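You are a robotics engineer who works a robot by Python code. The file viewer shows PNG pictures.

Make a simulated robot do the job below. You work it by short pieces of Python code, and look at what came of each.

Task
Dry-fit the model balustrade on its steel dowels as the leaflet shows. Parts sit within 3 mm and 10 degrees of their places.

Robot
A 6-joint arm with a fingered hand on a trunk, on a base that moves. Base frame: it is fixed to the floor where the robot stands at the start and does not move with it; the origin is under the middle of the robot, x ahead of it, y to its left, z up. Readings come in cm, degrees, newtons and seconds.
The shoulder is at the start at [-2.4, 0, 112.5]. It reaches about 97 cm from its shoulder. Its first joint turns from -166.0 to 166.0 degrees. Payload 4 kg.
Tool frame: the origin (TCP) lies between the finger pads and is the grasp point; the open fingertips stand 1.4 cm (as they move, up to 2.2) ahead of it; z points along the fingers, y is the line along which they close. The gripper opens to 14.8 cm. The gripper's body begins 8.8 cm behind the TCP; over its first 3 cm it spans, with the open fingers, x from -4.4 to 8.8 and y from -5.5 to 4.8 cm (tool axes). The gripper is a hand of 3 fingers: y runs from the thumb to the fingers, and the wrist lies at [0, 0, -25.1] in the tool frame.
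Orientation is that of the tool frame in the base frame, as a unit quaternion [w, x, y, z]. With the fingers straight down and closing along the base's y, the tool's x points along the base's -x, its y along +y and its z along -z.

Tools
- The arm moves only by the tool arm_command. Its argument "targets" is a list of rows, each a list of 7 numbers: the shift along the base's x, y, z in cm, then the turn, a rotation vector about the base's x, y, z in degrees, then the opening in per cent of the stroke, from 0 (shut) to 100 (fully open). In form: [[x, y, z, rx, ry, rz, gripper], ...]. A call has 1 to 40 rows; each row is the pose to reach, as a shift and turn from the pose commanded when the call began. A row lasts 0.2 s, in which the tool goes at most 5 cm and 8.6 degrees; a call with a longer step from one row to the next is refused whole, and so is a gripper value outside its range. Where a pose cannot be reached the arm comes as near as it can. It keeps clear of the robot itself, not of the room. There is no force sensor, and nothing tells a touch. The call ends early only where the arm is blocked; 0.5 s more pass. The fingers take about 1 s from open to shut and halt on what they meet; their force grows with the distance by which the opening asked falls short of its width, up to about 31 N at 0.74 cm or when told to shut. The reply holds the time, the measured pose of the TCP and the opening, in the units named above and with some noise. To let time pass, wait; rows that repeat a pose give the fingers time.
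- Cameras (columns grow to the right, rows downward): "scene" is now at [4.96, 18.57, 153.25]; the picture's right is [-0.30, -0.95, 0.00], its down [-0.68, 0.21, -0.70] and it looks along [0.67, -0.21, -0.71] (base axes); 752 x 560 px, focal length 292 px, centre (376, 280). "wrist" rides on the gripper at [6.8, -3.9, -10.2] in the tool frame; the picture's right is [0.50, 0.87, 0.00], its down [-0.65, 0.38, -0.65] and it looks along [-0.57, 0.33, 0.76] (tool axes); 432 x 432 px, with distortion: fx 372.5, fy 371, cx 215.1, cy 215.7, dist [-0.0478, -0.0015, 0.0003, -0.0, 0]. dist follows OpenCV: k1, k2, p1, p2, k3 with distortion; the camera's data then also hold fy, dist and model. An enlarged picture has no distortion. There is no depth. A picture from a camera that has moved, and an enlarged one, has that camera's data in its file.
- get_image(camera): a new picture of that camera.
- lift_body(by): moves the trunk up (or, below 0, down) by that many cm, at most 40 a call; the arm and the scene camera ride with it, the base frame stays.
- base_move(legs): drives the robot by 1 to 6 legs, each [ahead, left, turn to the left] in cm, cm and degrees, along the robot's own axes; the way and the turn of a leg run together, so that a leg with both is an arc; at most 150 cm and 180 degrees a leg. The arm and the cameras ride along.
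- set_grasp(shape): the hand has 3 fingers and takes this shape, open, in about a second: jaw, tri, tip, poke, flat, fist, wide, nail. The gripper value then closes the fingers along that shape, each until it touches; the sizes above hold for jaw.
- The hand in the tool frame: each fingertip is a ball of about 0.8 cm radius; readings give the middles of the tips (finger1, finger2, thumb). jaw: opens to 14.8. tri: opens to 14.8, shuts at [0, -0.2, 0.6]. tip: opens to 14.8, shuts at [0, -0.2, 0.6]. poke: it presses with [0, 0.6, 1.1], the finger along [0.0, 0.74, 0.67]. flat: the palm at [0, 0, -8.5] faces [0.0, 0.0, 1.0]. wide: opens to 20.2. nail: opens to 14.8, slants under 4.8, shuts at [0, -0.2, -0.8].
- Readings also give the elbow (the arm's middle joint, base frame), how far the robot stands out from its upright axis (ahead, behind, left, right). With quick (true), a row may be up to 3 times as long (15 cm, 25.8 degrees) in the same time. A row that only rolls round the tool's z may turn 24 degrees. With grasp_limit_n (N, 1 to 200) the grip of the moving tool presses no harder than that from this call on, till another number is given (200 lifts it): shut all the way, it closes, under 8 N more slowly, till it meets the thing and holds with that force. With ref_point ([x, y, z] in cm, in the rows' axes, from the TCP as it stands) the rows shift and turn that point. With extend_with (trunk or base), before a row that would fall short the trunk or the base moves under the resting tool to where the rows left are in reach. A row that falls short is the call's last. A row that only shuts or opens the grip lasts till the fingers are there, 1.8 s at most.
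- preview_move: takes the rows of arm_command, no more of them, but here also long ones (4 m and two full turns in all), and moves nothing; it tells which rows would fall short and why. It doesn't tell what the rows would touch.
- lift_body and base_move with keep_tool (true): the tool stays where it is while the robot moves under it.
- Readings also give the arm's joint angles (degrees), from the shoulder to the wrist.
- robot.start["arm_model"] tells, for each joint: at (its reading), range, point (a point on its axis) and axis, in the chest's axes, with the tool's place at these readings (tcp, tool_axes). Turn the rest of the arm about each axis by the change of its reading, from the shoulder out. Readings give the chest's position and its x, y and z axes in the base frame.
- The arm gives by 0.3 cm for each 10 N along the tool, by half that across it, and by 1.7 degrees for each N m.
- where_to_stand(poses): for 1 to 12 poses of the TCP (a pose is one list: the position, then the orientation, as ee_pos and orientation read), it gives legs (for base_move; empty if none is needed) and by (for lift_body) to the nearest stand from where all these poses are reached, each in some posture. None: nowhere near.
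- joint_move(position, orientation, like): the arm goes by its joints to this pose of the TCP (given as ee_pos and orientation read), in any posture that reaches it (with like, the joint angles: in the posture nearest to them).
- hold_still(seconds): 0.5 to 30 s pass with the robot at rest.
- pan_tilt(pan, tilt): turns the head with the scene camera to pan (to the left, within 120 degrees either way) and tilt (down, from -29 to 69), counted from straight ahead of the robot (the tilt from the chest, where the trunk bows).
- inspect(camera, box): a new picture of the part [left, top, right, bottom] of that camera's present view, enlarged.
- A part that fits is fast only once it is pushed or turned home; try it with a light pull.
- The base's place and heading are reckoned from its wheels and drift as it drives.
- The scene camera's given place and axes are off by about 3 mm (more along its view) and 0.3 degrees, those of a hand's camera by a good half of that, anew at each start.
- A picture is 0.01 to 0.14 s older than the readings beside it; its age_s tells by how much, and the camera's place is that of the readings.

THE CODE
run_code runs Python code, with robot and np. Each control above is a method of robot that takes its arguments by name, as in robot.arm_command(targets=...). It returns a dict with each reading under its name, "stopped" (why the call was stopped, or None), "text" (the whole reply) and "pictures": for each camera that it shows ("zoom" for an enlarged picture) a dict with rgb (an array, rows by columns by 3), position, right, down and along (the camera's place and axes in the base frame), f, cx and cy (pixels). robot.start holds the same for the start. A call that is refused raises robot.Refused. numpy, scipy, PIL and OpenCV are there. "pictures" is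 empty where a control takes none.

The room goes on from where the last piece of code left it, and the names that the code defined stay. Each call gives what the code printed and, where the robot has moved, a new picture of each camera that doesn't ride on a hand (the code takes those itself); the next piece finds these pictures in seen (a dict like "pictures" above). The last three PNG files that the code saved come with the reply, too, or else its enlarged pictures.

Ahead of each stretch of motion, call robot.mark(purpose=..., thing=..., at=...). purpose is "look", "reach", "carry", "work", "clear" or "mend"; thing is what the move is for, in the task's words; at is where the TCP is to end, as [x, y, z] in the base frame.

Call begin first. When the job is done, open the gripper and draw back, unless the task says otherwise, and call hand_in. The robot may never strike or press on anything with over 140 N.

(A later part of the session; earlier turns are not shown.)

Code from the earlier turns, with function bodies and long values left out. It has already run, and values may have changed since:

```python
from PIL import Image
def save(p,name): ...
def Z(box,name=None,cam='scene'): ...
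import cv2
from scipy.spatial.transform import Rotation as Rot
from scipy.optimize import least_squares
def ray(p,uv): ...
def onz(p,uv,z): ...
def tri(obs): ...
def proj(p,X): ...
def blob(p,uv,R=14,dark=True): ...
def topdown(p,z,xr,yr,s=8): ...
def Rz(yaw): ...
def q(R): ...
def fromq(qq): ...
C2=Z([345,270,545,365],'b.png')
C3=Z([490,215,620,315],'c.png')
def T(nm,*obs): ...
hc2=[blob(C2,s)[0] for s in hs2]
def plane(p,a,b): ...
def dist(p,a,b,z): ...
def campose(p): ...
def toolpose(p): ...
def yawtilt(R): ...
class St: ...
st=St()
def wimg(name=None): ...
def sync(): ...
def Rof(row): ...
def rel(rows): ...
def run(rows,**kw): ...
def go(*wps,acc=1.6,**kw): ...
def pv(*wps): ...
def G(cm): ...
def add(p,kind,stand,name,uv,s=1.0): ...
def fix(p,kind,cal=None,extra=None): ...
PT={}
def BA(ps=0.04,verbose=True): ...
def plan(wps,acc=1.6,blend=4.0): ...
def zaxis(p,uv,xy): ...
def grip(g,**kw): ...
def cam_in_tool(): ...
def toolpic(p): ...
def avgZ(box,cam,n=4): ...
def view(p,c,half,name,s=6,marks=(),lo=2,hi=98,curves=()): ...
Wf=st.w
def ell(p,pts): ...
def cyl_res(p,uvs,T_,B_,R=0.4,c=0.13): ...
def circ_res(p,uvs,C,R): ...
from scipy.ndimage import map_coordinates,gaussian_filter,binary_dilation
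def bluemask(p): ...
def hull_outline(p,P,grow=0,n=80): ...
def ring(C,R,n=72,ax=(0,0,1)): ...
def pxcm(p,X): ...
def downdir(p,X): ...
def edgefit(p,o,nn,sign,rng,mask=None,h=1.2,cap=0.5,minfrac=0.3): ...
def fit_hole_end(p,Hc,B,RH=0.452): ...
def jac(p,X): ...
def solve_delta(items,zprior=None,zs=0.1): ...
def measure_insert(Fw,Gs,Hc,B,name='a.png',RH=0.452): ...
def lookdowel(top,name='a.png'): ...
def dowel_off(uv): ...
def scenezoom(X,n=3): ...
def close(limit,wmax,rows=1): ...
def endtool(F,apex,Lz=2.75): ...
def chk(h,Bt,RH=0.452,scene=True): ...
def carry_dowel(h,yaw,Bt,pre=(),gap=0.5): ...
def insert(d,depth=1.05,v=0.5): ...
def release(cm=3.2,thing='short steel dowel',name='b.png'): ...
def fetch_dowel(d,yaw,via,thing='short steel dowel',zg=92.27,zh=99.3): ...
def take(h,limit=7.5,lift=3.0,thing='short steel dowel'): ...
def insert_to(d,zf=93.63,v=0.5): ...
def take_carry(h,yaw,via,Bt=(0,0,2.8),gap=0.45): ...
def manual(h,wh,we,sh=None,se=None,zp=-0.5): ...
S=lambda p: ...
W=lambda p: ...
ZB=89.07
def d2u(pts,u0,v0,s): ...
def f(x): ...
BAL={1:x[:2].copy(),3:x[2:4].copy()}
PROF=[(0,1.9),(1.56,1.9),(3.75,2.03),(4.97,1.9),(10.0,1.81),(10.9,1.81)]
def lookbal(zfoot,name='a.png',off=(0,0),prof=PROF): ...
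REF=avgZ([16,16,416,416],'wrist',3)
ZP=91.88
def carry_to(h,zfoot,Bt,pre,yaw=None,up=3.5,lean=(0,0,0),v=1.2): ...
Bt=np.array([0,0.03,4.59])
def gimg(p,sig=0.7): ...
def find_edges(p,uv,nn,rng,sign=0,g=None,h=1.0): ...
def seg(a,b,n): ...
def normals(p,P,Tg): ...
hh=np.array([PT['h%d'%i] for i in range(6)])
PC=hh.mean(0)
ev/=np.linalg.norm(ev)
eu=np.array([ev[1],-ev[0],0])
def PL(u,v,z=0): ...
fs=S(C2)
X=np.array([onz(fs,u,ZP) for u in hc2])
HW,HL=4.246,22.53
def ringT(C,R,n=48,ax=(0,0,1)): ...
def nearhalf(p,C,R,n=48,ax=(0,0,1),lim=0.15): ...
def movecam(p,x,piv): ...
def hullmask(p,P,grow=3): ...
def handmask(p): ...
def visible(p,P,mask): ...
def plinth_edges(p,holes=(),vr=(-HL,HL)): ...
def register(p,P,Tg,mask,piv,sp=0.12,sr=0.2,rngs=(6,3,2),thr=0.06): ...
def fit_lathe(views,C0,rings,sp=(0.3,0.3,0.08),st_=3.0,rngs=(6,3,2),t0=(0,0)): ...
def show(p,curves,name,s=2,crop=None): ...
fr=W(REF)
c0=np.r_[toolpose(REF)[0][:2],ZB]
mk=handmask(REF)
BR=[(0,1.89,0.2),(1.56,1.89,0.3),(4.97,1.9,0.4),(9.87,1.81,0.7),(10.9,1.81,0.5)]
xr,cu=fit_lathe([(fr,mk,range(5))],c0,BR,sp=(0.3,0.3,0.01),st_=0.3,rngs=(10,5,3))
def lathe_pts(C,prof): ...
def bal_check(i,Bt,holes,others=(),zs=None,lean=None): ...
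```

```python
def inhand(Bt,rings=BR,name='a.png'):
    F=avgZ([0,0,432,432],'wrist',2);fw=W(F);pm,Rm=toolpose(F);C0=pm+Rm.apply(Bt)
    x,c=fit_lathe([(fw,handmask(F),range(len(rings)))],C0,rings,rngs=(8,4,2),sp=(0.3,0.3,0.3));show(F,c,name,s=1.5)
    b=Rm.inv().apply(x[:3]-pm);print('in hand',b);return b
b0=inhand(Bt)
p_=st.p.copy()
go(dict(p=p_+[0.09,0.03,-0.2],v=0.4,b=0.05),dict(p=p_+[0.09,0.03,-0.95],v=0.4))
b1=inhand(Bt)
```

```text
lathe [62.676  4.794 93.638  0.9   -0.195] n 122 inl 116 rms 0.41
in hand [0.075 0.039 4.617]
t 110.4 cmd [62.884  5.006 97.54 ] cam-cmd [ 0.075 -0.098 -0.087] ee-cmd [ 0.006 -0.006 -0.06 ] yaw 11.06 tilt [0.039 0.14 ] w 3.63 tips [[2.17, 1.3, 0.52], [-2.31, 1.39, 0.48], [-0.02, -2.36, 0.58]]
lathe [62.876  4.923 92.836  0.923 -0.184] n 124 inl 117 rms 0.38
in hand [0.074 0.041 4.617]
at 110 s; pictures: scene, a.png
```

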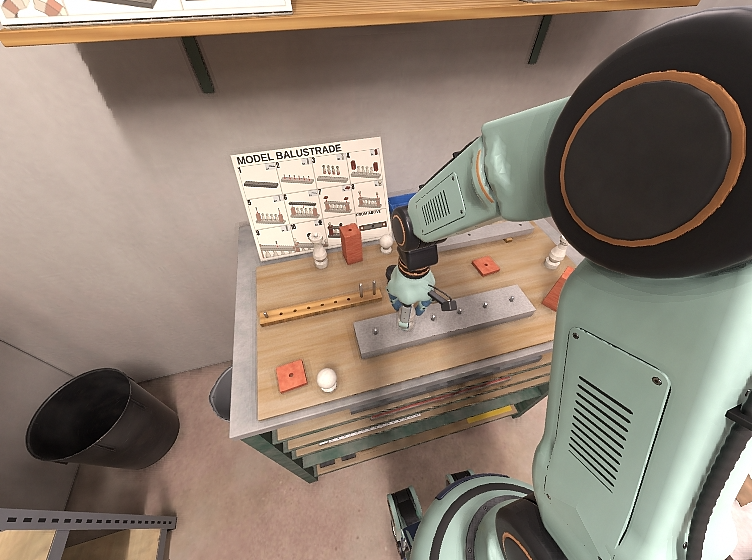

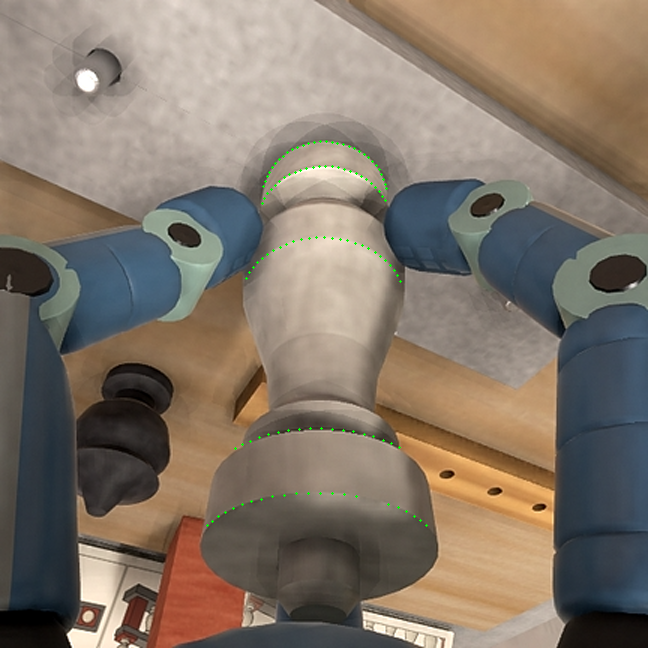

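```python
go(dict(p=st.p+[0,0,-1.05],v=0.5))
b1=inhand(Bt)
w=release(5.4,'baluster');assert w>4.5
def LN(a,az): return np.array([np.sin(np.radians(az)),-np.cos(np.radians(az)),0])*a
b=BAL[2];p_=st.p.copy()
l1=LN(7.5,26.5);l2=LN(5,26.5)
def tcp_for(c,yaw,lean): return np.array(c)-(Rot.from_rotvec(lean,degrees=True)*Rz(yaw)).apply([0,0,0.55])
wps=[dict(p=p_+[0,0,13],b=3,v=3),dict(p=(80,21,107),lean=l2,b=5),dict(p=tcp_for([b[0],b[1],104.3],11,l1),lean=l1,b=2),dict(p=tcp_for([b[0],b[1],ZB+4.35],11,l2),lean=l2,v=2.2)]
pv(*wps);print(plan(wps)[:,:3])
Cb=Z([290,205,415,299],'a.png');fs=S(Cb);print(proj(fs,np.r_[b,100.0]))
```

```text
t 111.2 cmd [62.884  5.006 96.49 ] cam-cmd [-0.044 -0.076  0.113] ee-cmd [-0.104 -0.066  0.26 ] yaw 11.05 tilt [-0.182  0.061] w 3.67 tips [[2.17, 1.3, 0.52], [-2.28, 1.25, 0.49], [-0.02, -2.36, 0.58]]
lathe [62.817  4.926 92.043 -0.011  0.015] n 125 inl 111 rms 0.39
in hand [0.036 0.008 4.56 ]
t 112.2 cmd [62.884  5.006 96.49 ] cam-cmd [-0.026  0.044 -0.075] ee-cmd [-0.034 -0.026  0.02 ] yaw 11.06 tilt [-0.008  0.069] w 5.54 tips [[2.98, 1.83, 0.57], [-3.01, 1.86, 0.58], [-0.01, -3.52, 0.6]]
18 every row is in reach
[[ 62.884   5.006  97.307]
 [ 62.884   5.006  99.636]
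 [ 62.884   5.006 102.57 ]
 [ 62.884   5.006 105.503]
 [ 63.316   5.41  108.501]
 [ 66.198   8.103 109.008]
 [ 69.395  11.09  108.543]
 [ 72.592  14.078 108.078]
 [ 75.789  17.065 107.613]
 [ 79.022  19.999 107.071]
 [ 82.357  22.762 106.299]
 [ 85.717  25.327 105.343]
 [ 87.413  26.61  103.304]
 [ 87.441  26.63  101.127]
 [ 87.445  26.632  98.976]
 [ 87.449  26.634  96.824]
 [ 87.453  26.636  94.785]
 [ 87.455  26.637  93.968]]
[158.591 184.692]
at 112 s; pictures: scene, b.png, a.png
```

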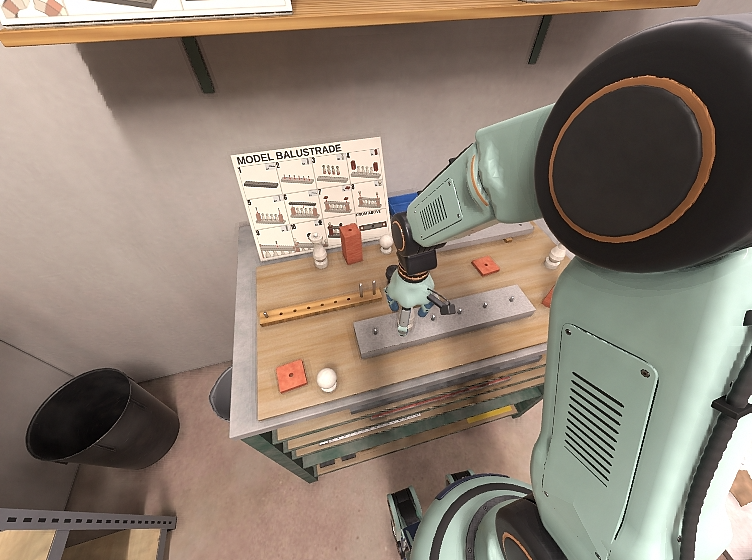

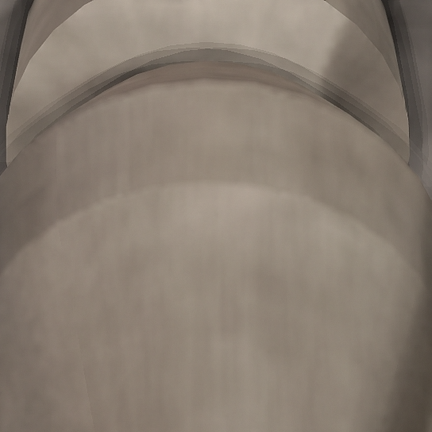

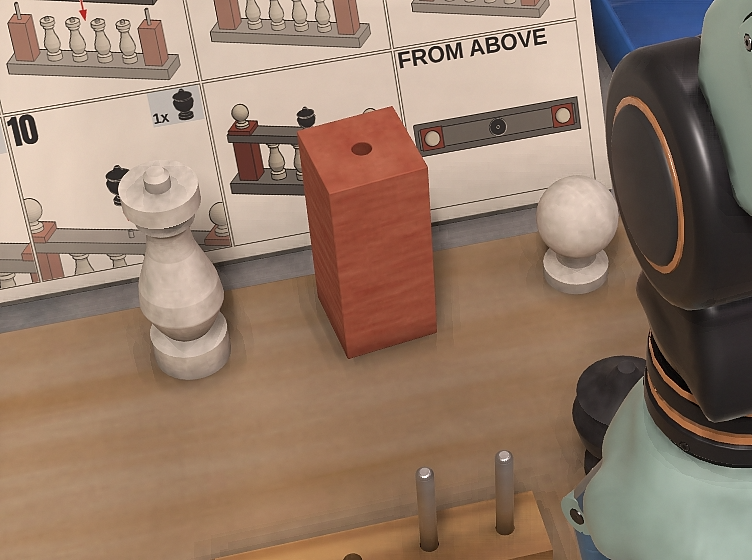

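```python
def pin(p,uv,w=1.1):
    o,d=ray(toolpic(p),uv);t=(w-o[0])/d[0];X=o+t*d;return -X[1],X[2]
print('open 3.65: DIP',pin(st.Fw,(122.3,156.3)),'PIP',pin(st.Fw,(12,180)))
print('open 5.4: DIP',pin(REF,(81.2,137.7)))
print('shut: DIP',pin(Wf,(168,174)),'PIP',pin(Wf,(69,196)))
print('pierL',[onz(fs,u,99.87) for u in [(298,130),(393,107),(428,167),(331,194),(361,149)]])
```

```text
open 3.65: DIP (np.float64(3.5707482728272786), np.float64(-1.5993207844246733)) PIP (np.float64(5.462418105854347), np.float64(-4.038096129289226))
open 5.4: DIP (np.float64(4.4102718083179635), np.float64(-1.6551873902121592))
shut: DIP (np.float64(2.1522895153952235), np.float64(-1.49872816380803)) PIP (np.float64(4.257003793078366), np.float64(-3.825123401883352))
pierL [array([91.051, 20.392, 99.87 ]), array([92.418, 15.901, 99.87 ]), array([87.981, 14.397, 99.87 ]), array([86.451, 18.848, 99.87 ]), array([89.471, 17.455, 99.87 ])]
at 112 s; pictures: none, as the robot has not moved
```

```python
Y2=55
wps=[dict(p=p_+[0,0,13],b=3,v=3),dict(p=(80,21,107),yaw=45,lean=l2,b=5),dict(p=tcp_for([b[0],b[1],104.3],Y2,l1),yaw=Y2,lean=l1,b=2),dict(p=tcp_for([b[0],b[1],ZB+4.4],Y2,l2),lean=l2,v=2.2)]
pv(*wps)
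robot.mark(purpose='reach',thing='baluster',at=[b[0],b[1],94])
go(*wps)
def standing(c,zfoot,rings=BR,name='a.png'):
    F=avgZ([0,0,432,432],'wrist',2);fw=W(F)
    x,cu=fit_lathe([(fw,handmask(F),range(len(rings)))],np.r_[c[:2],zfoot],rings,rngs=(10,5,2),sp=(0.4,0.4,0.05));show(F,cu,name,s=1.5)
    tipc=st.pm+st.Rm.apply([0,0,0.55]);print('part - tip centre',x[:2]-tipc[:2],'tip height',tipc[2]-zfoot);return x
x=standing(b,ZB);print(st.r['joint angles'])
```

```text
18 every row is in reach
t 116.1 cmd [87.455 26.637 94.018] cam-cmd [-0.015 -0.222 -0.046] ee-cmd [-0.015 -0.057 -0.048] yaw 54.97 tilt [-4.568 -2.467] w 5.51 tips [[2.98, 1.83, 0.57], [-3.01, 1.86, 0.58], [-0.01, -3.52, 0.6]]
lathe [87.506 26.584 88.968  0.264  0.172] n 125 inl 118 rms 0.40
part - tip centre [0.023 0.146] tip height 4.35371489379699
[-16.6, 58.5, 0.0, 39.5, -2.1, 69.4, -118.0]
at 116 s; pictures: scene, a.png
```

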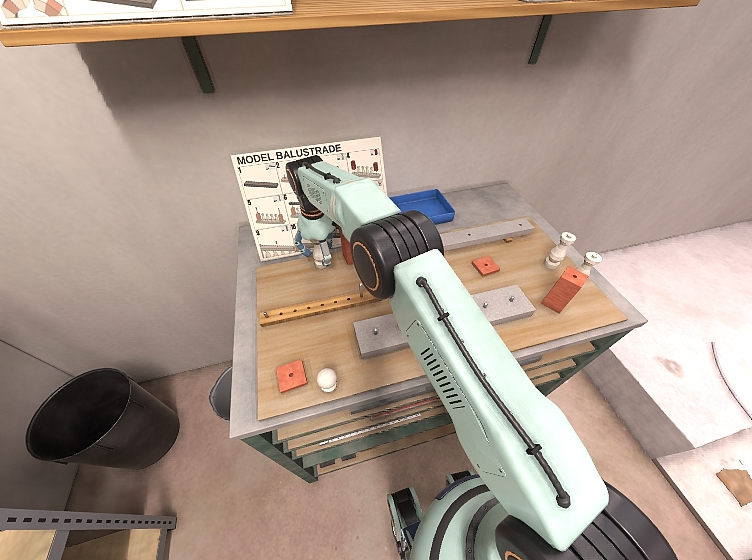

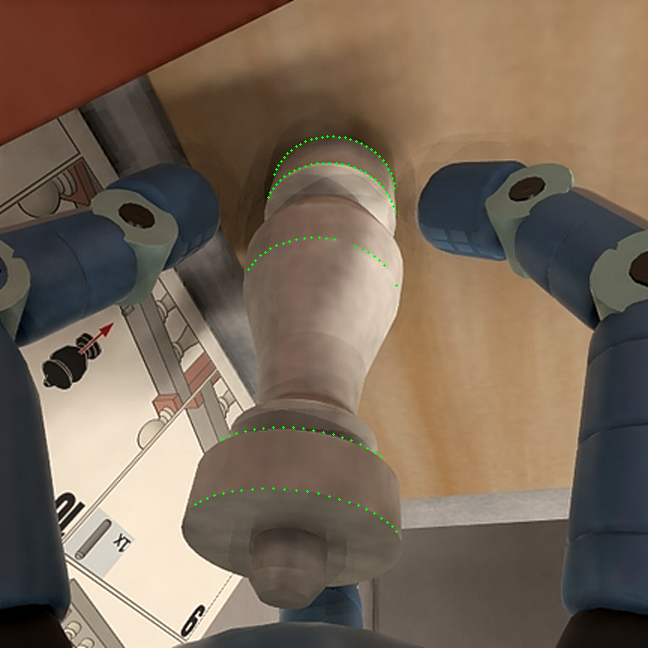

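```python
def grasp_bal(x):
    w=close(7.5,4.3,rows=8);assert 3.2<w<4.3,w
    F=avgZ([0,0,432,432],'wrist',2);fw=W(F);pm,Rm=toolpose(F)
    x2,cu=fit_lathe([(fw,handmask(F),range(5))],x[:3],BR,rngs=(10,5,2),sp=(0.4,0.4,0.08))
    Bt=Rm.inv().apply(x2[:3]-pm);print('Bt',Bt,'tilt',x2[3:]);assert np.hypot(*x2[3:])<2.5
    return Bt
Bt=grasp_bal(x)
h=PT['h2'];p_=st.p.copy();l3=LN(5,26.5-44)
robot.mark(purpose='carry',thing='baluster',at=[h[0],h[1],96.7])
pre=[dict(p=p_+[0,0,1.6],v=1.5,b=0.8,lean=l2),dict(p=(81,24,103),lean=l2,b=4),dict(p=(72,4,106.5),yaw=20,lean=LN(5,26.5-35),b=5)]
pv(*pre)
carry_to(h,93.9,Bt,pre,yaw=11,up=7,lean=l3,v=1.8)
bal_check(2,Bt,[3],others=[1])
```

```text
t 118.8 cmd [87.455 26.637 94.018] cam-cmd [-0.005 -0.216 -0.031] ee-cmd [-0.005 -0.047 -0.038] yaw 54.99 tilt [-4.586 -2.501] w 3.54 tips [[2.23, 1.27, 0.48], [-2.39, 1.43, 0.58], [0.06, -2.26, 0.63]]
lathe [87.516 26.583 89.078  0.284  0.136] n 121 inl 113 rms 0.37
Bt [0.23  0.238 4.9  ] tilt [0.284 0.136]
11 every row is in reach
t 122.5 cmd [64.003 -1.936 98.809] cam-cmd [ 0.115  0.161 -0.01 ] ee-cmd [ 0.107  0.186 -0.029] yaw 10.99 tilt [-4.625  1.498] w 3.35 tips [[2.23, 1.27, 0.48], [-2.38, 1.44, 0.6], [0.09, -2.19, 0.6]]
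reg [ 0.012 -0.012  0.008 -0.001  0.004 -0.046] n 52 inl 52 rms 0.23
lathe [64.399 -1.768 93.797 -1.731  1.376] n 120 inl 103 rms 0.33
WRIST dowel top - foot [-0.239 -0.127 -0.417] tilt [-1.731  1.376]
reg [ 0.009 -0.002  0.005  0.011  0.003 -0.035] n 97 inl 95 rms 0.12
at 122 s; pictures: scene, a.png, b.png
```

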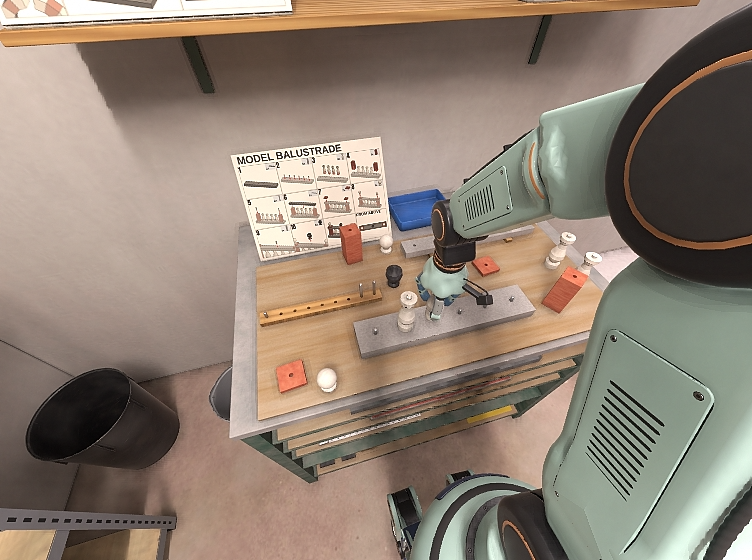

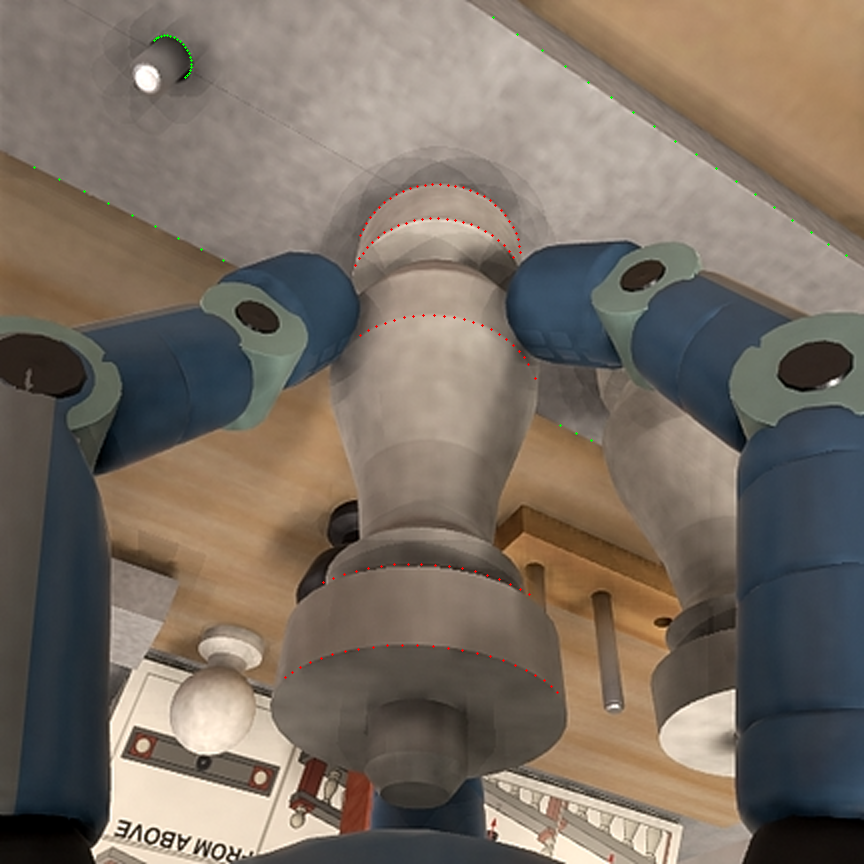

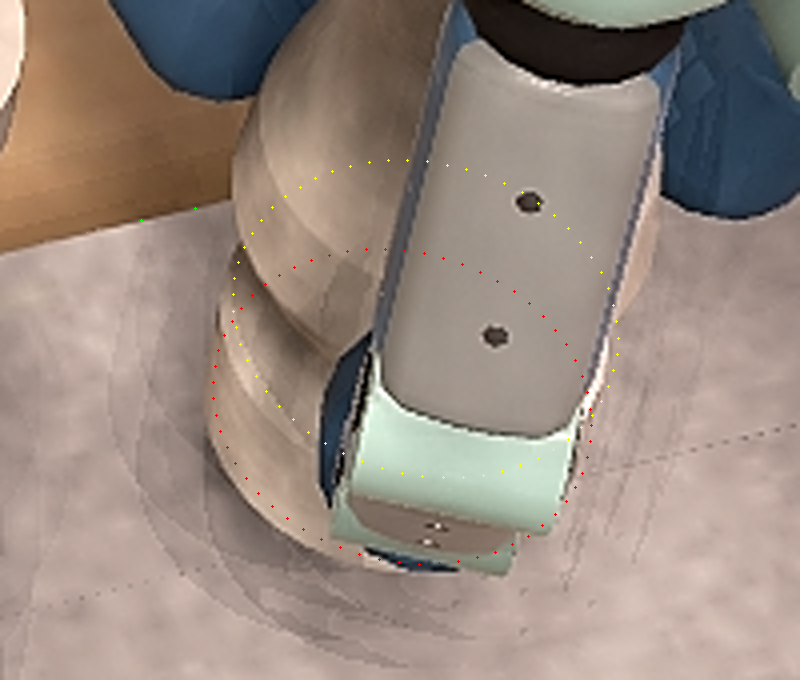

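```python
def greymask(p):
    a=p['rgb'].astype(float);return handmask(p)|(a.mean(2)<45)
def bal_check(i,Bt,holes,others=()):
    Fw=avgZ([0,0,432,432],'wrist',3);fw=W(Fw);C0=st.pm+st.Rm.apply(Bt)
    mk=handmask(Fw);m2=mk|hullmask(fw,lathe_pts(C0,PROF),6)
    for o in others: m2|=hullmask(fw,lathe_pts(np.r_[PT['h%d'%o][:2],ZP],PROF),5)
    P,Tg=plinth_edges(fw,holes);fw2,c1=register(fw,P,Tg,m2,C0)
    x,c2=fit_lathe([(fw2,mk,range(5))],C0+(fw2['position']-fw['position']),BR,rngs=(10,5,2))
    h=PT['h%d'%i];print('WRIST dowel top - foot',np.r_[h[:2],ZP+1.5]-x[:3])
    Gs=scenezoom(np.r_[h[:2],94]);fs=S(Gs);ms=greymask(Gs);m3=ms|hullmask(fs,lathe_pts(C0,PROF),8)
    for o in others: m3|=hullmask(fs,lathe_pts(np.r_[PT['h%d'%o][:2],ZP],PROF),5)
    P,Tg=plinth_edges(fs,holes);fs2,c3=register(fs,P,Tg,m3,C0,sp=0.08,sr=0.05,rngs=(4,2))
    t=np.array(st.r['fingertips'][0]);rr=np.hypot(*t[:2]);u=np.r_[t[:2]/rr,0];n=np.array([-u[1],u[0],0])
    fp=np.array([u*(rr+a)+[0,0,z]+n*s_ for a,z in [(-0.5,1.4),(0.8,1.3),(2.1,-1.2),(4.1,-3.7),(3.3,-8),(1,-8)] for s_ in (-1.2,1.2)])
    ms=ms|hullmask(fs2,st.pm+st.Rm.apply(fp)+(fw2['position']-fw['position']),2)
    RG=BR+[(0,1.89,-0.1),(1.56,1.89,-0.1)]
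    x,c2=fit_lathe([(fw2,mk,range(5)),(fs2,ms,[5,6])],x[:3],RG,rngs=(4,2.5,2),sp=(0.3,0.3,0.15),t0=x[3:])
    show(Fw,[c1,c2[0]],'a.png');u=proj(fs2,x[:3]).astype(int)
    show(Gs,[c3,c2[1]],'b.png',s=4,crop=(u[0]-100,u[1]-100,u[0]+100,u[1]+70))
    d=np.r_[h[:2],ZP+1.5]-x[:3];print('JOINT dowel top - foot',d,'tilt',x[3:])
    st.d=d;st.x=x;st.fs=fs2;st.Fw=Fw;st.Bt=st.Rm.inv().apply(x[:3]-st.pm-(fw2['position']-fw['position']));return d
bal_check(2,Bt,[3],others=[1])
```

```text
reg [ 0.013 -0.014  0.006  0.003  0.004 -0.037] n 52 inl 52 rms 0.22
lathe [64.399 -1.77  93.799 -1.748  1.359] n 120 inl 107 rms 0.38
WRIST dowel top - foot [-0.239 -0.125 -0.419]
reg [ 0.009 -0.001  0.004  0.011  0.003 -0.036] n 96 inl 94 rms 0.12
lathe [64.437 -1.733 93.629 -0.975  1.914] n 154 inl 133 rms 0.31
JOINT dowel top - foot [-0.277 -0.163 -0.249] tilt [-0.975  1.914]
at 122 s; pictures: a.png, b.png
```

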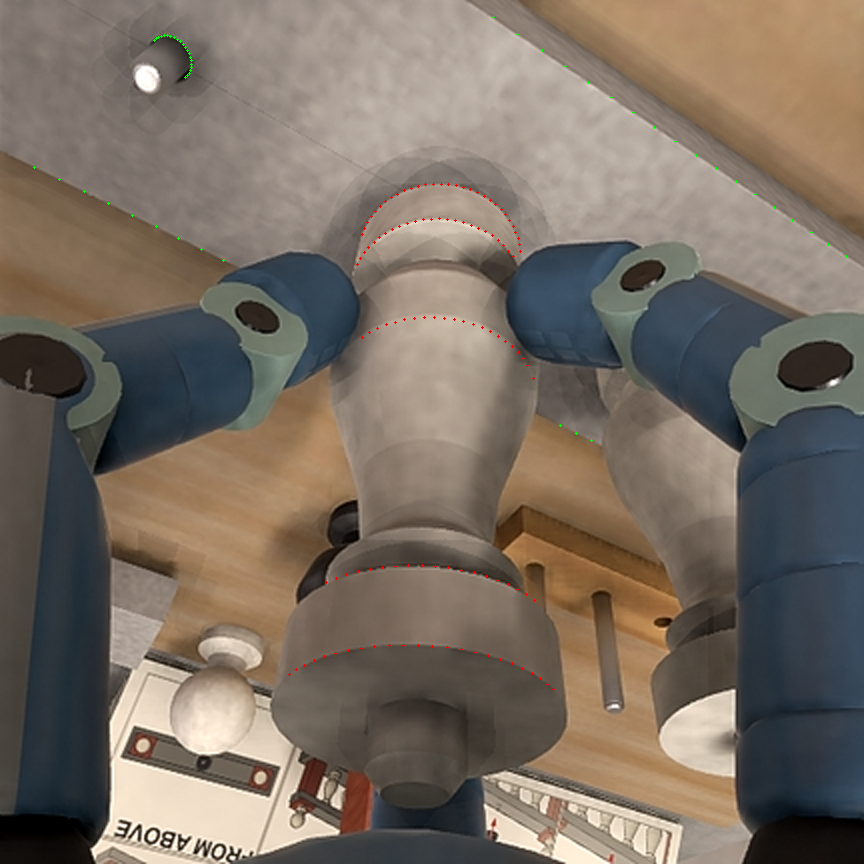

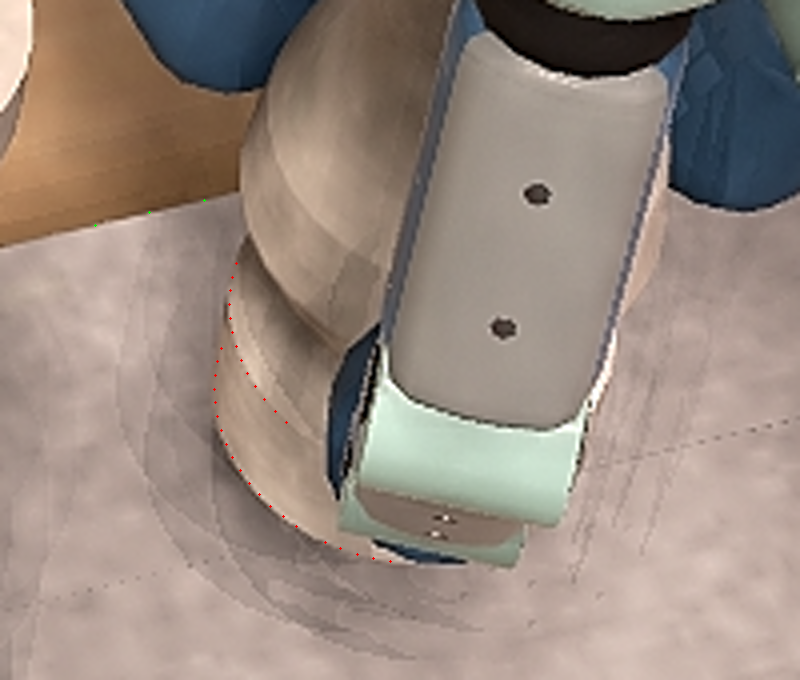

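```python
def curlean(): return (st.R*Rz(st.yaw).inv()).as_rotvec(degrees=True)
def corrected(d,tilt,Bt,dyaw=0):
    dR=Rot.from_euler('z',dyaw,degrees=True)*Rot.from_rotvec([tilt[1],-tilt[0],0],degrees=True);Rn=dR*st.R
    foot=st.p+st.R.apply(Bt)+d;yaw=st.yaw+dyaw
    return dict(p=foot-Rn.apply(Bt),yaw=yaw,lean=(Rn*Rz(yaw).inv()).as_rotvec(degrees=True))
go(dict(corrected([-0.265,-0.15,0.0],[-1.3,1.7],st.Bt),v=0.6))
bal_check(2,st.Bt,[3],others=[1])
```

```text
t 123.4 cmd [63.855 -2.24  98.811] cam-cmd [0.138 0.018 0.027] ee-cmd [ 0.025 -0.05   0.019] yaw 10.86 tilt [-3.544 -0.161] w 3.3 tips [[2.11, 1.35, 0.65], [-2.38, 1.44, 0.6], [0.09, -2.19, 0.6]]
reg [-0.004  0.042  0.008 -0.029  0.006 -0.046] n 52 inl 52 rms 0.22
lathe [64.228 -2.017 93.795 -1.291  0.06 ] n 119 inl 113 rms 0.41
WRIST dowel top - foot [-0.068  0.122 -0.415]
reg [-0.002  0.011  0.011  0.01  -0.001 -0.025] n 91 inl 90 rms 0.13
lathe [64.267 -1.978 93.618 -0.528  0.66 ] n 158 inl 140 rms 0.35
JOINT dowel top - foot [-0.107  0.083 -0.238] tilt [-0.528  0.66 ]
at 123 s; pictures: scene, a.png, b.png
```

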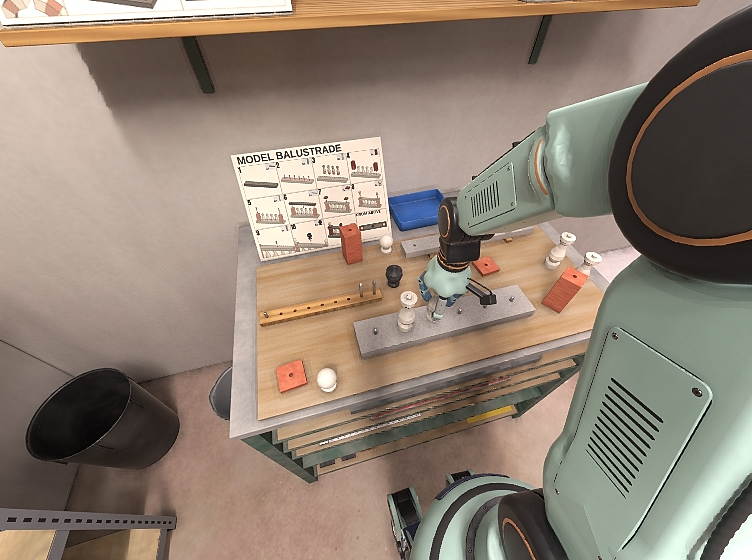

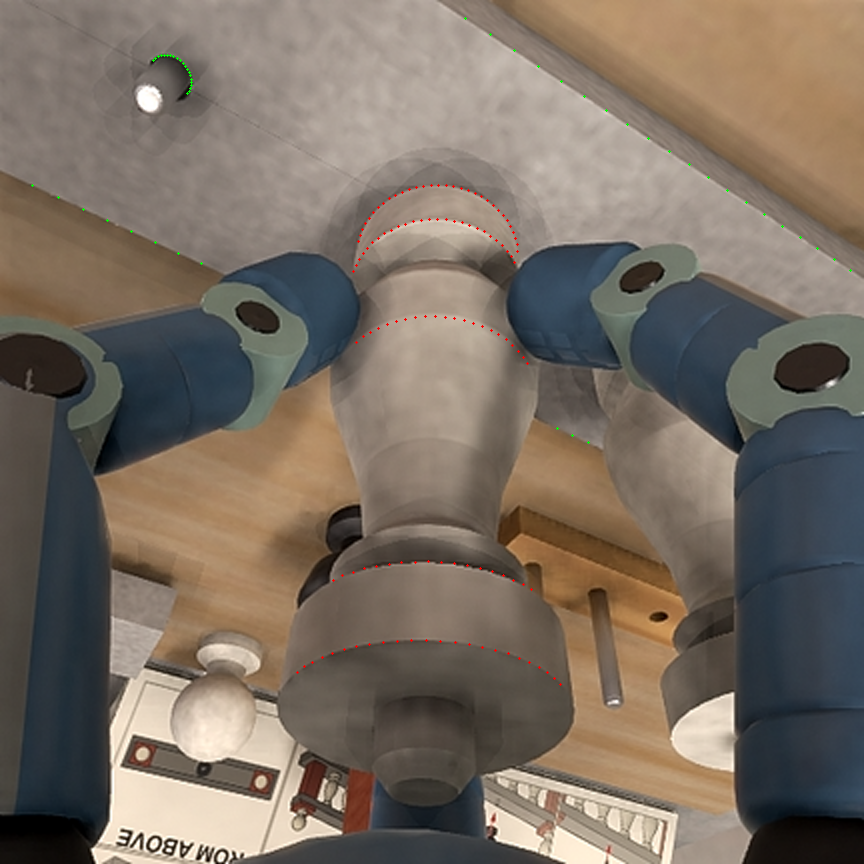

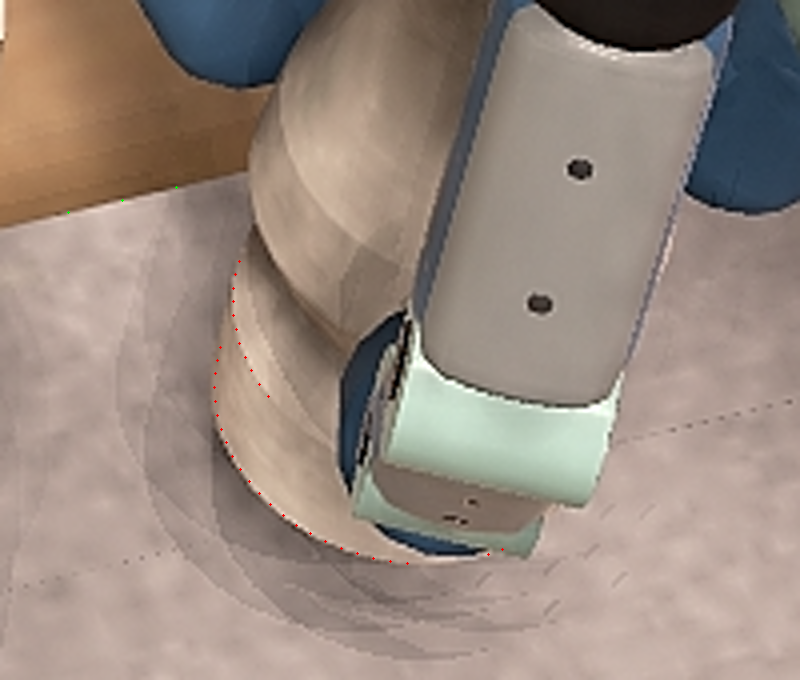

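```python
def seat(d,Bt,rings=BR,eng=0.6,total=1.55,tol=0.12):
    b0=inhand(Bt,rings);p_=st.p.copy();l=curlean();z0=(st.pm[2]+st.r['ee_pos'][2])/2-p_[2]
    go(dict(p=p_+[d[0],d[1],min(0,d[2]+0.2)],v=0.4,b=0.05,lean=l),dict(p=p_+[d[0],d[1],d[2]-eng],v=0.4,lean=l))
    b1=inhand(Bt,rings);z1=(st.pm[2]+st.r['ee_pos'][2])/2-st.p[2]
    print('slip',b1-b0,'arm give',z1-z0)
    if (b0[2]-b1[2])+max(0,z1-z0-0.12)>tol+0.08: print('PUSHED BACK');return False
    go(dict(p=p_+[d[0],d[1],d[2]-total],v=0.5,lean=l));b2=inhand(Bt,rings);return True
ok=seat([-0.085,0.085,-0.33],st.Bt)
```

```text
lathe [64.232 -2.06  93.787 -1.294  0.028] n 120 inl 112 rms 0.41
in hand [0.045 0.159 5.057]
t 124.5 cmd [63.77  -2.155 97.881] cam-cmd [-0.025 -0.002  0.01 ] ee-cmd [-0.06  -0.045 -0.081] yaw 10.81 tilt [-3.526 -0.103] w 3.28 tips [[2.11, 1.35, 0.65], [-2.38, 1.44, 0.6], [0.09, -2.19, 0.6]]
lathe [64.009 -2.009 92.84  -1.605  0.176] n 119 inl 113 rms 0.41
in hand [0.021 0.145 5.058]
slip [-0.024 -0.014  0.001] arm give -0.05847304812223797
t 125.5 cmd [63.77  -2.155 96.931] cam-cmd [ 0.11  -0.038  0.098] ee-cmd [-0.    -0.035  0.189] yaw 10.89 tilt [-3.482 -0.136] w 3.27 tips [[2.11, 1.35, 0.65], [-2.42, 1.36, 0.56], [0.09, -2.19, 0.6]]
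lathe [64.15  -2.051 92.029 -0.846 -0.014] n 121 inl 112 rms 0.44
in hand [0.009 0.134 5.008]
at 126 s; pictures: scene, a.png
```

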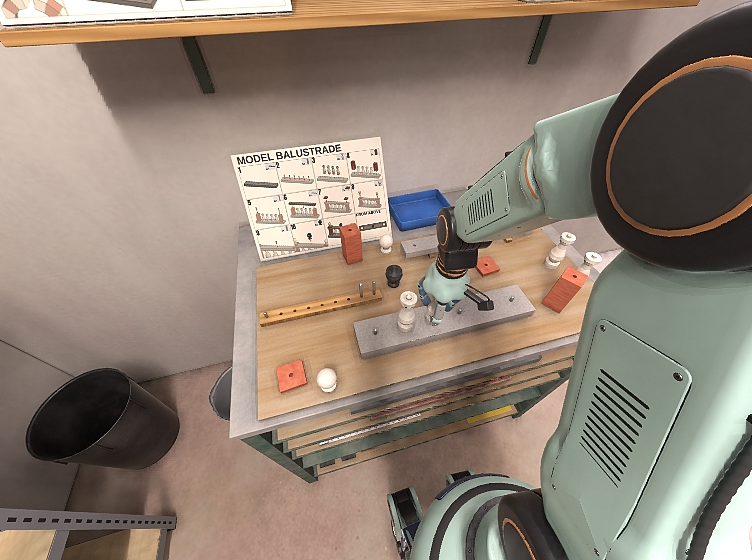

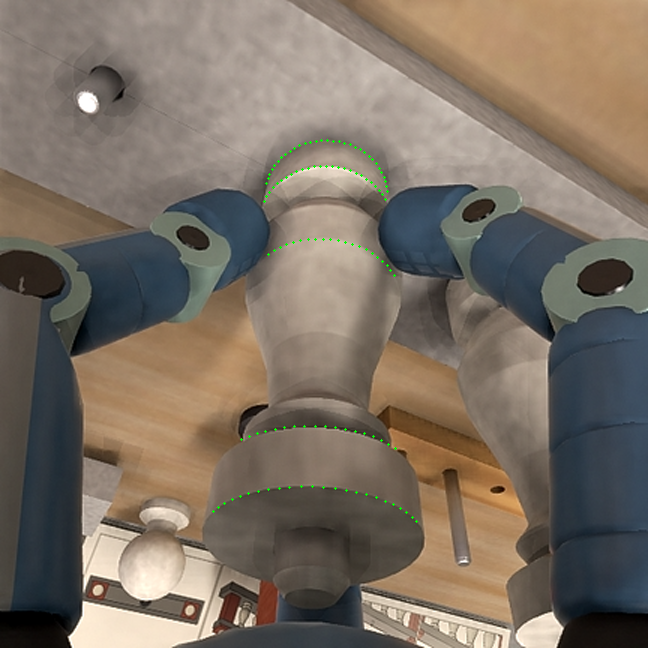

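```python
w=release(5.4,'baluster');assert w>4.5
Cb=Z([490,215,620,315],'c.png');print(np.abs(cv2.GaussianBlur(Cb['rgb'][80:420,300:650].astype('float32'),(0,0),2)-cv2.GaussianBlur(C3['rgb'][80:420,300:650].astype('float32'),(0,0),2)).mean())
print(proj(S(Cb),np.r_[BAL[3],100.8]),proj(S(Cb),np.r_[BAL[4],100.8]))
```

```text
t 126.7 cmd [63.77  -2.155 96.931] cam-cmd [ 0.057 -0.115 -0.058] ee-cmd [ 0.04  -0.165 -0.121] yaw 10.83 tilt [-3.436 -0.131] w 5.4 tips [[2.94, 1.73, 0.61], [-3.07, 1.79, 0.66], [0.05, -3.5, 0.63]]
5.1020727
[460.896 109.069] [599.956 222.209]
at 127 s; pictures: scene, b.png, c.png
```

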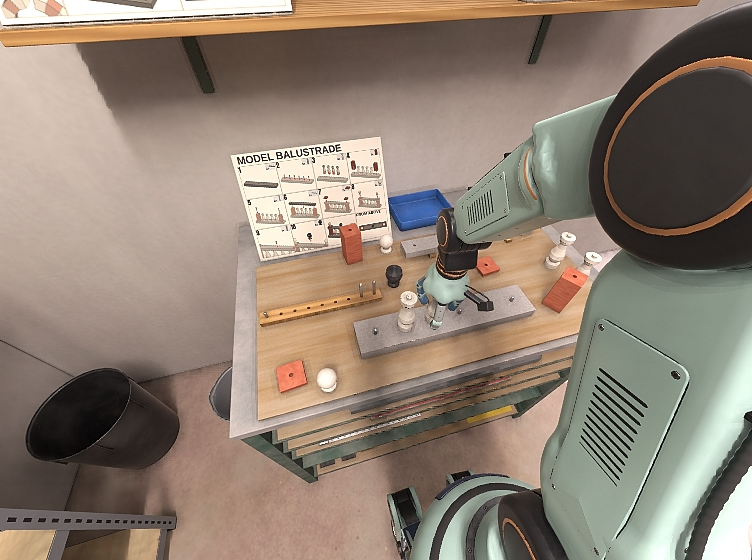

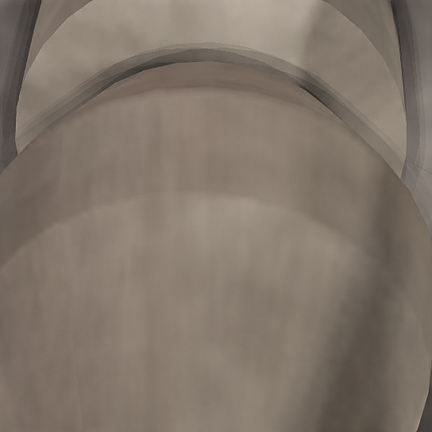

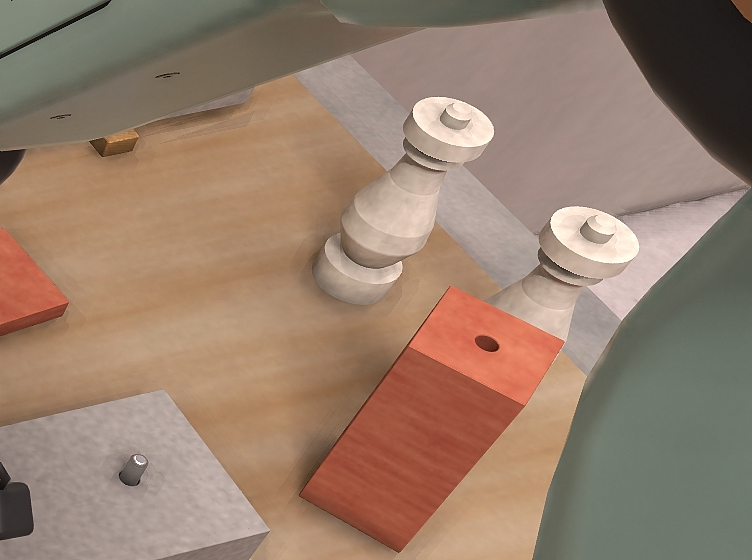

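```python
b=BAL[3]+[0.03,0.08];p_=st.p.copy();l=curlean();l1=LN(3,-31)
wps=[dict(p=p_+[0,0,12.5],b=2.5,v=3,lean=l),dict(p=(77,-31,107.5),yaw=5,lean=l1,b=5),dict(p=tcp_for([b[0],b[1],104.5],3,l1),yaw=3,lean=l1,b=2),dict(p=(b[0],b[1],93.8),v=2.2)]
pv(*wps)
robot.mark(purpose='reach',thing='baluster',at=[b[0],b[1],93.8])
go(*wps);x=standing(b,ZB);print(st.r['joint angles'])
```

```text
20 every row is in reach
t 131.1 cmd [ 82.308 -41.128  93.8  ] cam-cmd [-0.052 -0.075 -0.248] ee-cmd [ 0.012 -0.062 -0.1  ] yaw 2.85 tilt [0.07 0.13] w 5.4 tips [[2.94, 1.73, 0.61], [-3.07, 1.79, 0.66], [0.05, -3.5, 0.63]]
lathe [ 82.188 -41.408  88.986   0.247  -0.157] n 124 inl 115 rms 0.40
part - tip centre [-0.067 -0.204] tip height 3.932461238020977
[41.4, 58.2, 0.0, 43.7, 5.2, 72.3, -125.6]
at 131 s; pictures: scene, a.png
```

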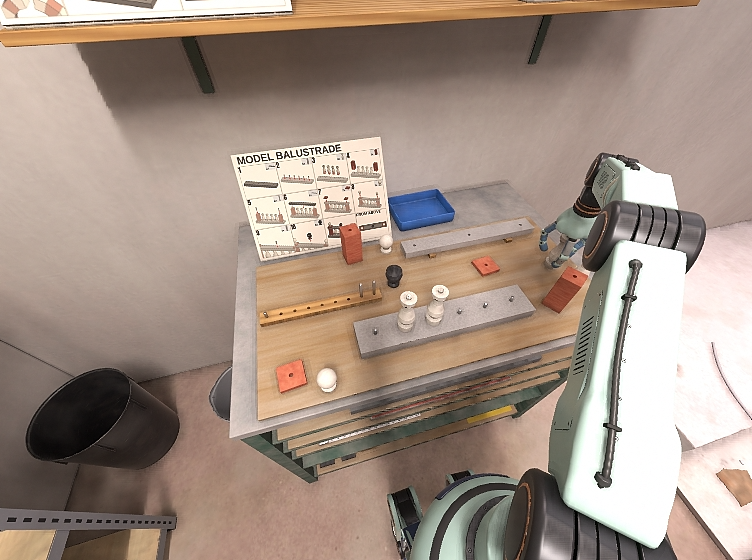

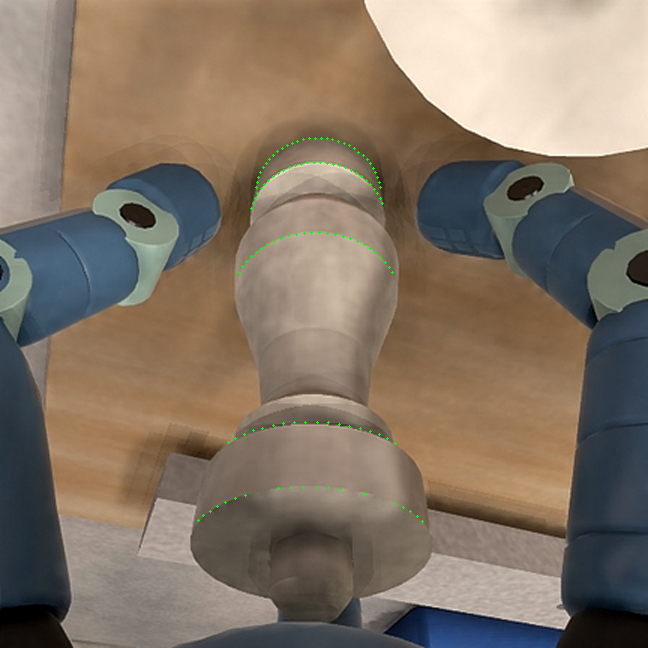

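```python
Bt=grasp_bal(x)
h=PT['h3'];p_=st.p.copy()
robot.mark(purpose='carry',thing='baluster',at=[h[0],h[1],96.5])
pre=[dict(p=p_+[0,0,2.5],v=1.5,b=1.2),dict(p=(78,-30,104),b=4),dict(p=(70,-15,105.5),yaw=9,b=5)]
pv(*pre)
carry_to(h,93.9,Bt,pre,yaw=11,up=6.5,v=1.8)
bal_check(3,Bt,[4],others=[1,2])
```

```text
t 133.6 cmd [ 82.308 -41.128  93.8  ] cam-cmd [ 0.019  0.04  -0.266] ee-cmd [ 0.042  0.058 -0.12 ] yaw 2.90 tilt [-0.07   0.193] w 3.63 tips [[2.17, 1.27, 0.53], [-2.2, 1.34, 0.63], [0.03, -2.55, 0.56]]
lathe [ 82.265 -41.221  89.053   0.163  -0.063] n 124 inl 107 rms 0.35
Bt [ 0.073 -0.114  4.481] tilt [ 0.163 -0.063]
11 every row is in reach
t 137.0 cmd [65.55  -8.624 98.381] cam-cmd [ 0.048 -0.128 -0.086] ee-cmd [-0.05  -0.086 -0.131] yaw 10.86 tilt [0.031 0.137] w 3.63 tips [[2.17, 1.27, 0.53], [-2.24, 1.27, 0.4], [0.03, -2.55, 0.56]]
reg [ 0.016  0.091 -0.053  0.005  0.023 -0.068] n 52 inl 52 rms 0.24
lathe [65.679 -8.655 93.692 -1.044 -2.478] n 126 inl 122 rms 0.39
WRIST dowel top - foot [-0.159 -0.116 -0.312]
reg [ 0.022  0.002  0.009  0.007  0.004 -0.036] n 87 inl 85 rms 0.20
lathe [65.707 -8.624 93.557 -0.564 -2.118] n 163 inl 151 rms 0.34
JOINT dowel top - foot [-0.186 -0.146 -0.177] tilt [-0.564 -2.118]
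at 137 s; pictures: scene, a.png, b.png
```

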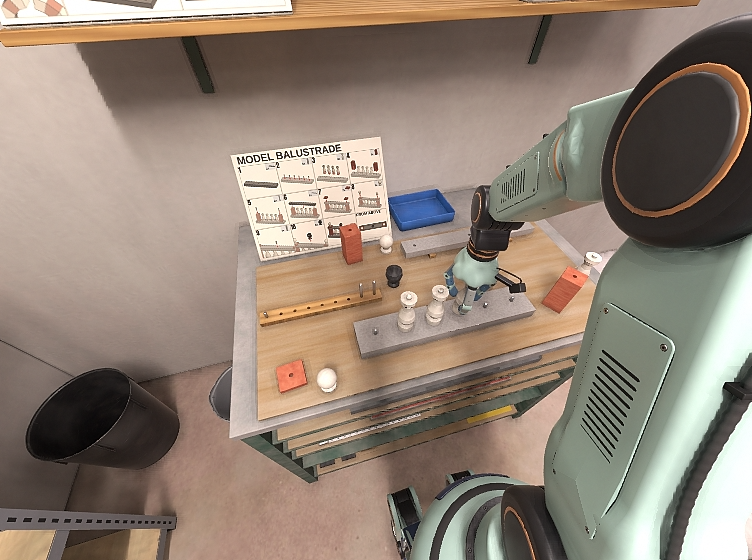

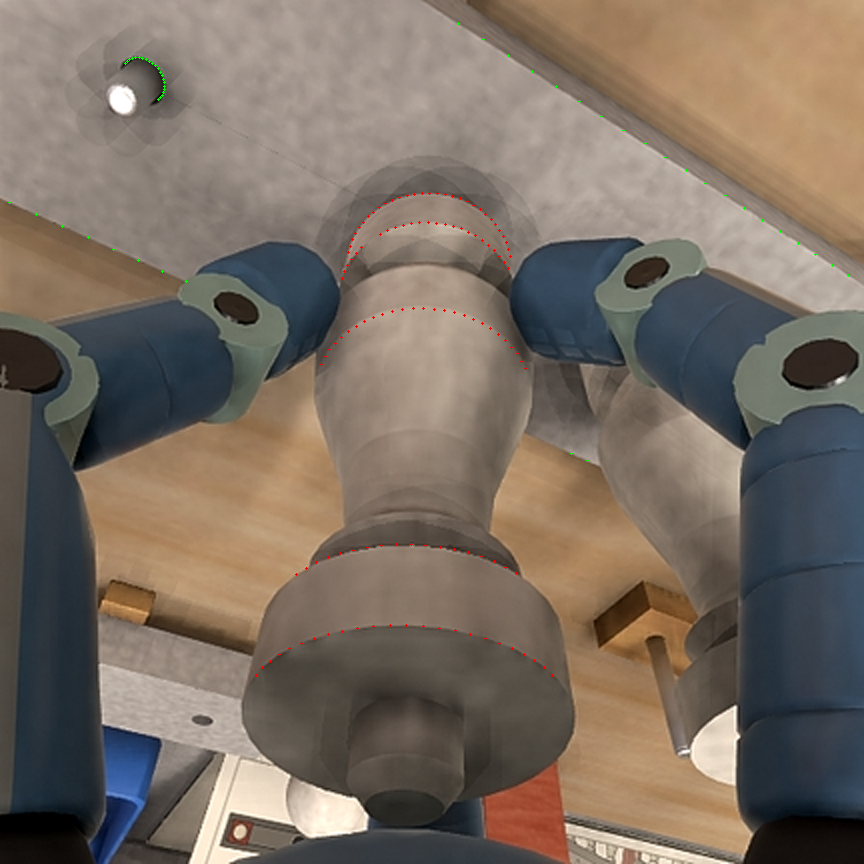

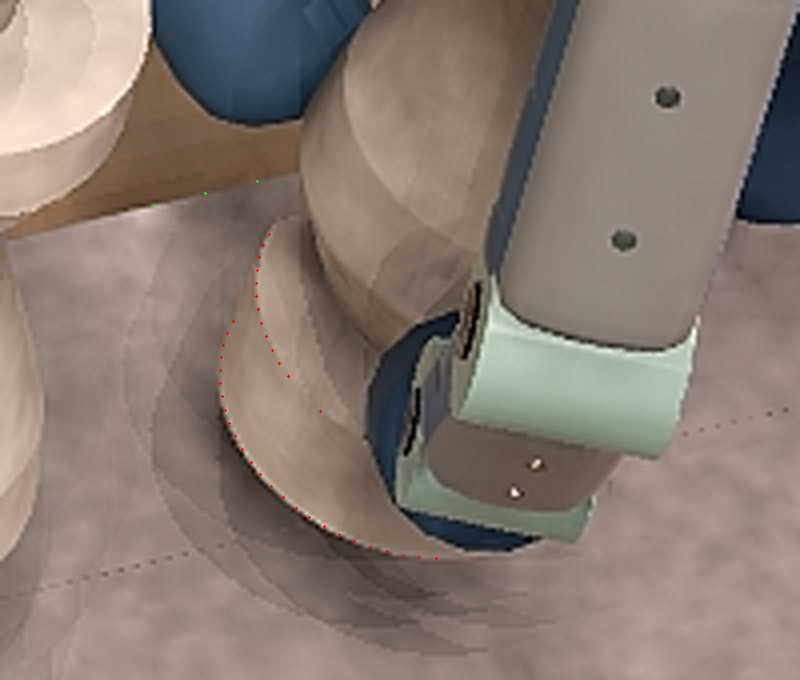

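```python
def seat(d,Bt,tilt=(0,0),rings=BR,eng=0.6,total=1.6,tol=0.2,dyaw=0,inh=None):
    inh=inh or (lambda:inhand(Bt,rings))
    b0=inh();z0=(st.pm[2]+st.r['ee_pos'][2])/2-st.p[2]
    c=corrected([d[0],d[1],0],tilt,Bt,dyaw);at=lambda dz,**k:dict(c,p=c['p']+[0,0,dz],**k)
    go(at(min(0,d[2]+0.25),v=0.4,b=0.05),at(d[2]-eng,v=0.4))
    b1=inh();z1=(st.pm[2]+st.r['ee_pos'][2])/2-st.p[2]
    print('slip',b1-b0,'arm give',z1-z0)
    if (b0[2]-b1[2])+max(0,z1-z0-0.12)>tol: print('PUSHED BACK');return False
    go(at(d[2]-total,v=0.5));b2=inh();return True
ok=seat([-0.175,-0.13,-0.25],st.Bt,tilt=(-0.8,-2.3))
```

```text
lathe [65.661 -8.747 93.747 -1.091 -2.471] n 125 inl 120 rms 0.39
in hand [-0.067  0.003  4.548]
t 138.5 cmd [65.441 -8.566 97.53 ] cam-cmd [-0.062  0.089 -0.12 ] ee-cmd [-0.051  0.056 -0.16 ] yaw 10.86 tilt [0.85  2.507] w 3.68 tips [[2.17, 1.27, 0.53], [-2.2, 1.1, 0.5], [0.03, -2.55, 0.56]]
lathe [65.605 -8.643 93.013 -3.022 -0.023] n 124 inl 123 rms 0.38
in hand [-0.291 -0.028  4.396]
slip [-0.224 -0.031 -0.152] arm give -0.031023696395521938
t 139.4 cmd [65.441 -8.566 96.53 ] cam-cmd [ 0.078  0.031 -0.   ] ee-cmd [ 0.119 -0.044 -0.05 ] yaw 10.84 tilt [0.862 2.373] w 3.64 tips [[2.28, 1.18, 0.5], [-2.17, 1.27, 0.56], [0.03, -2.55, 0.56]]
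lathe [65.617 -8.719 92.181 -1.899  0.084] n 121 inl 108 rms 0.45
in hand [-0.16  -0.034  4.351]
at 139 s; pictures: scene, a.png
```

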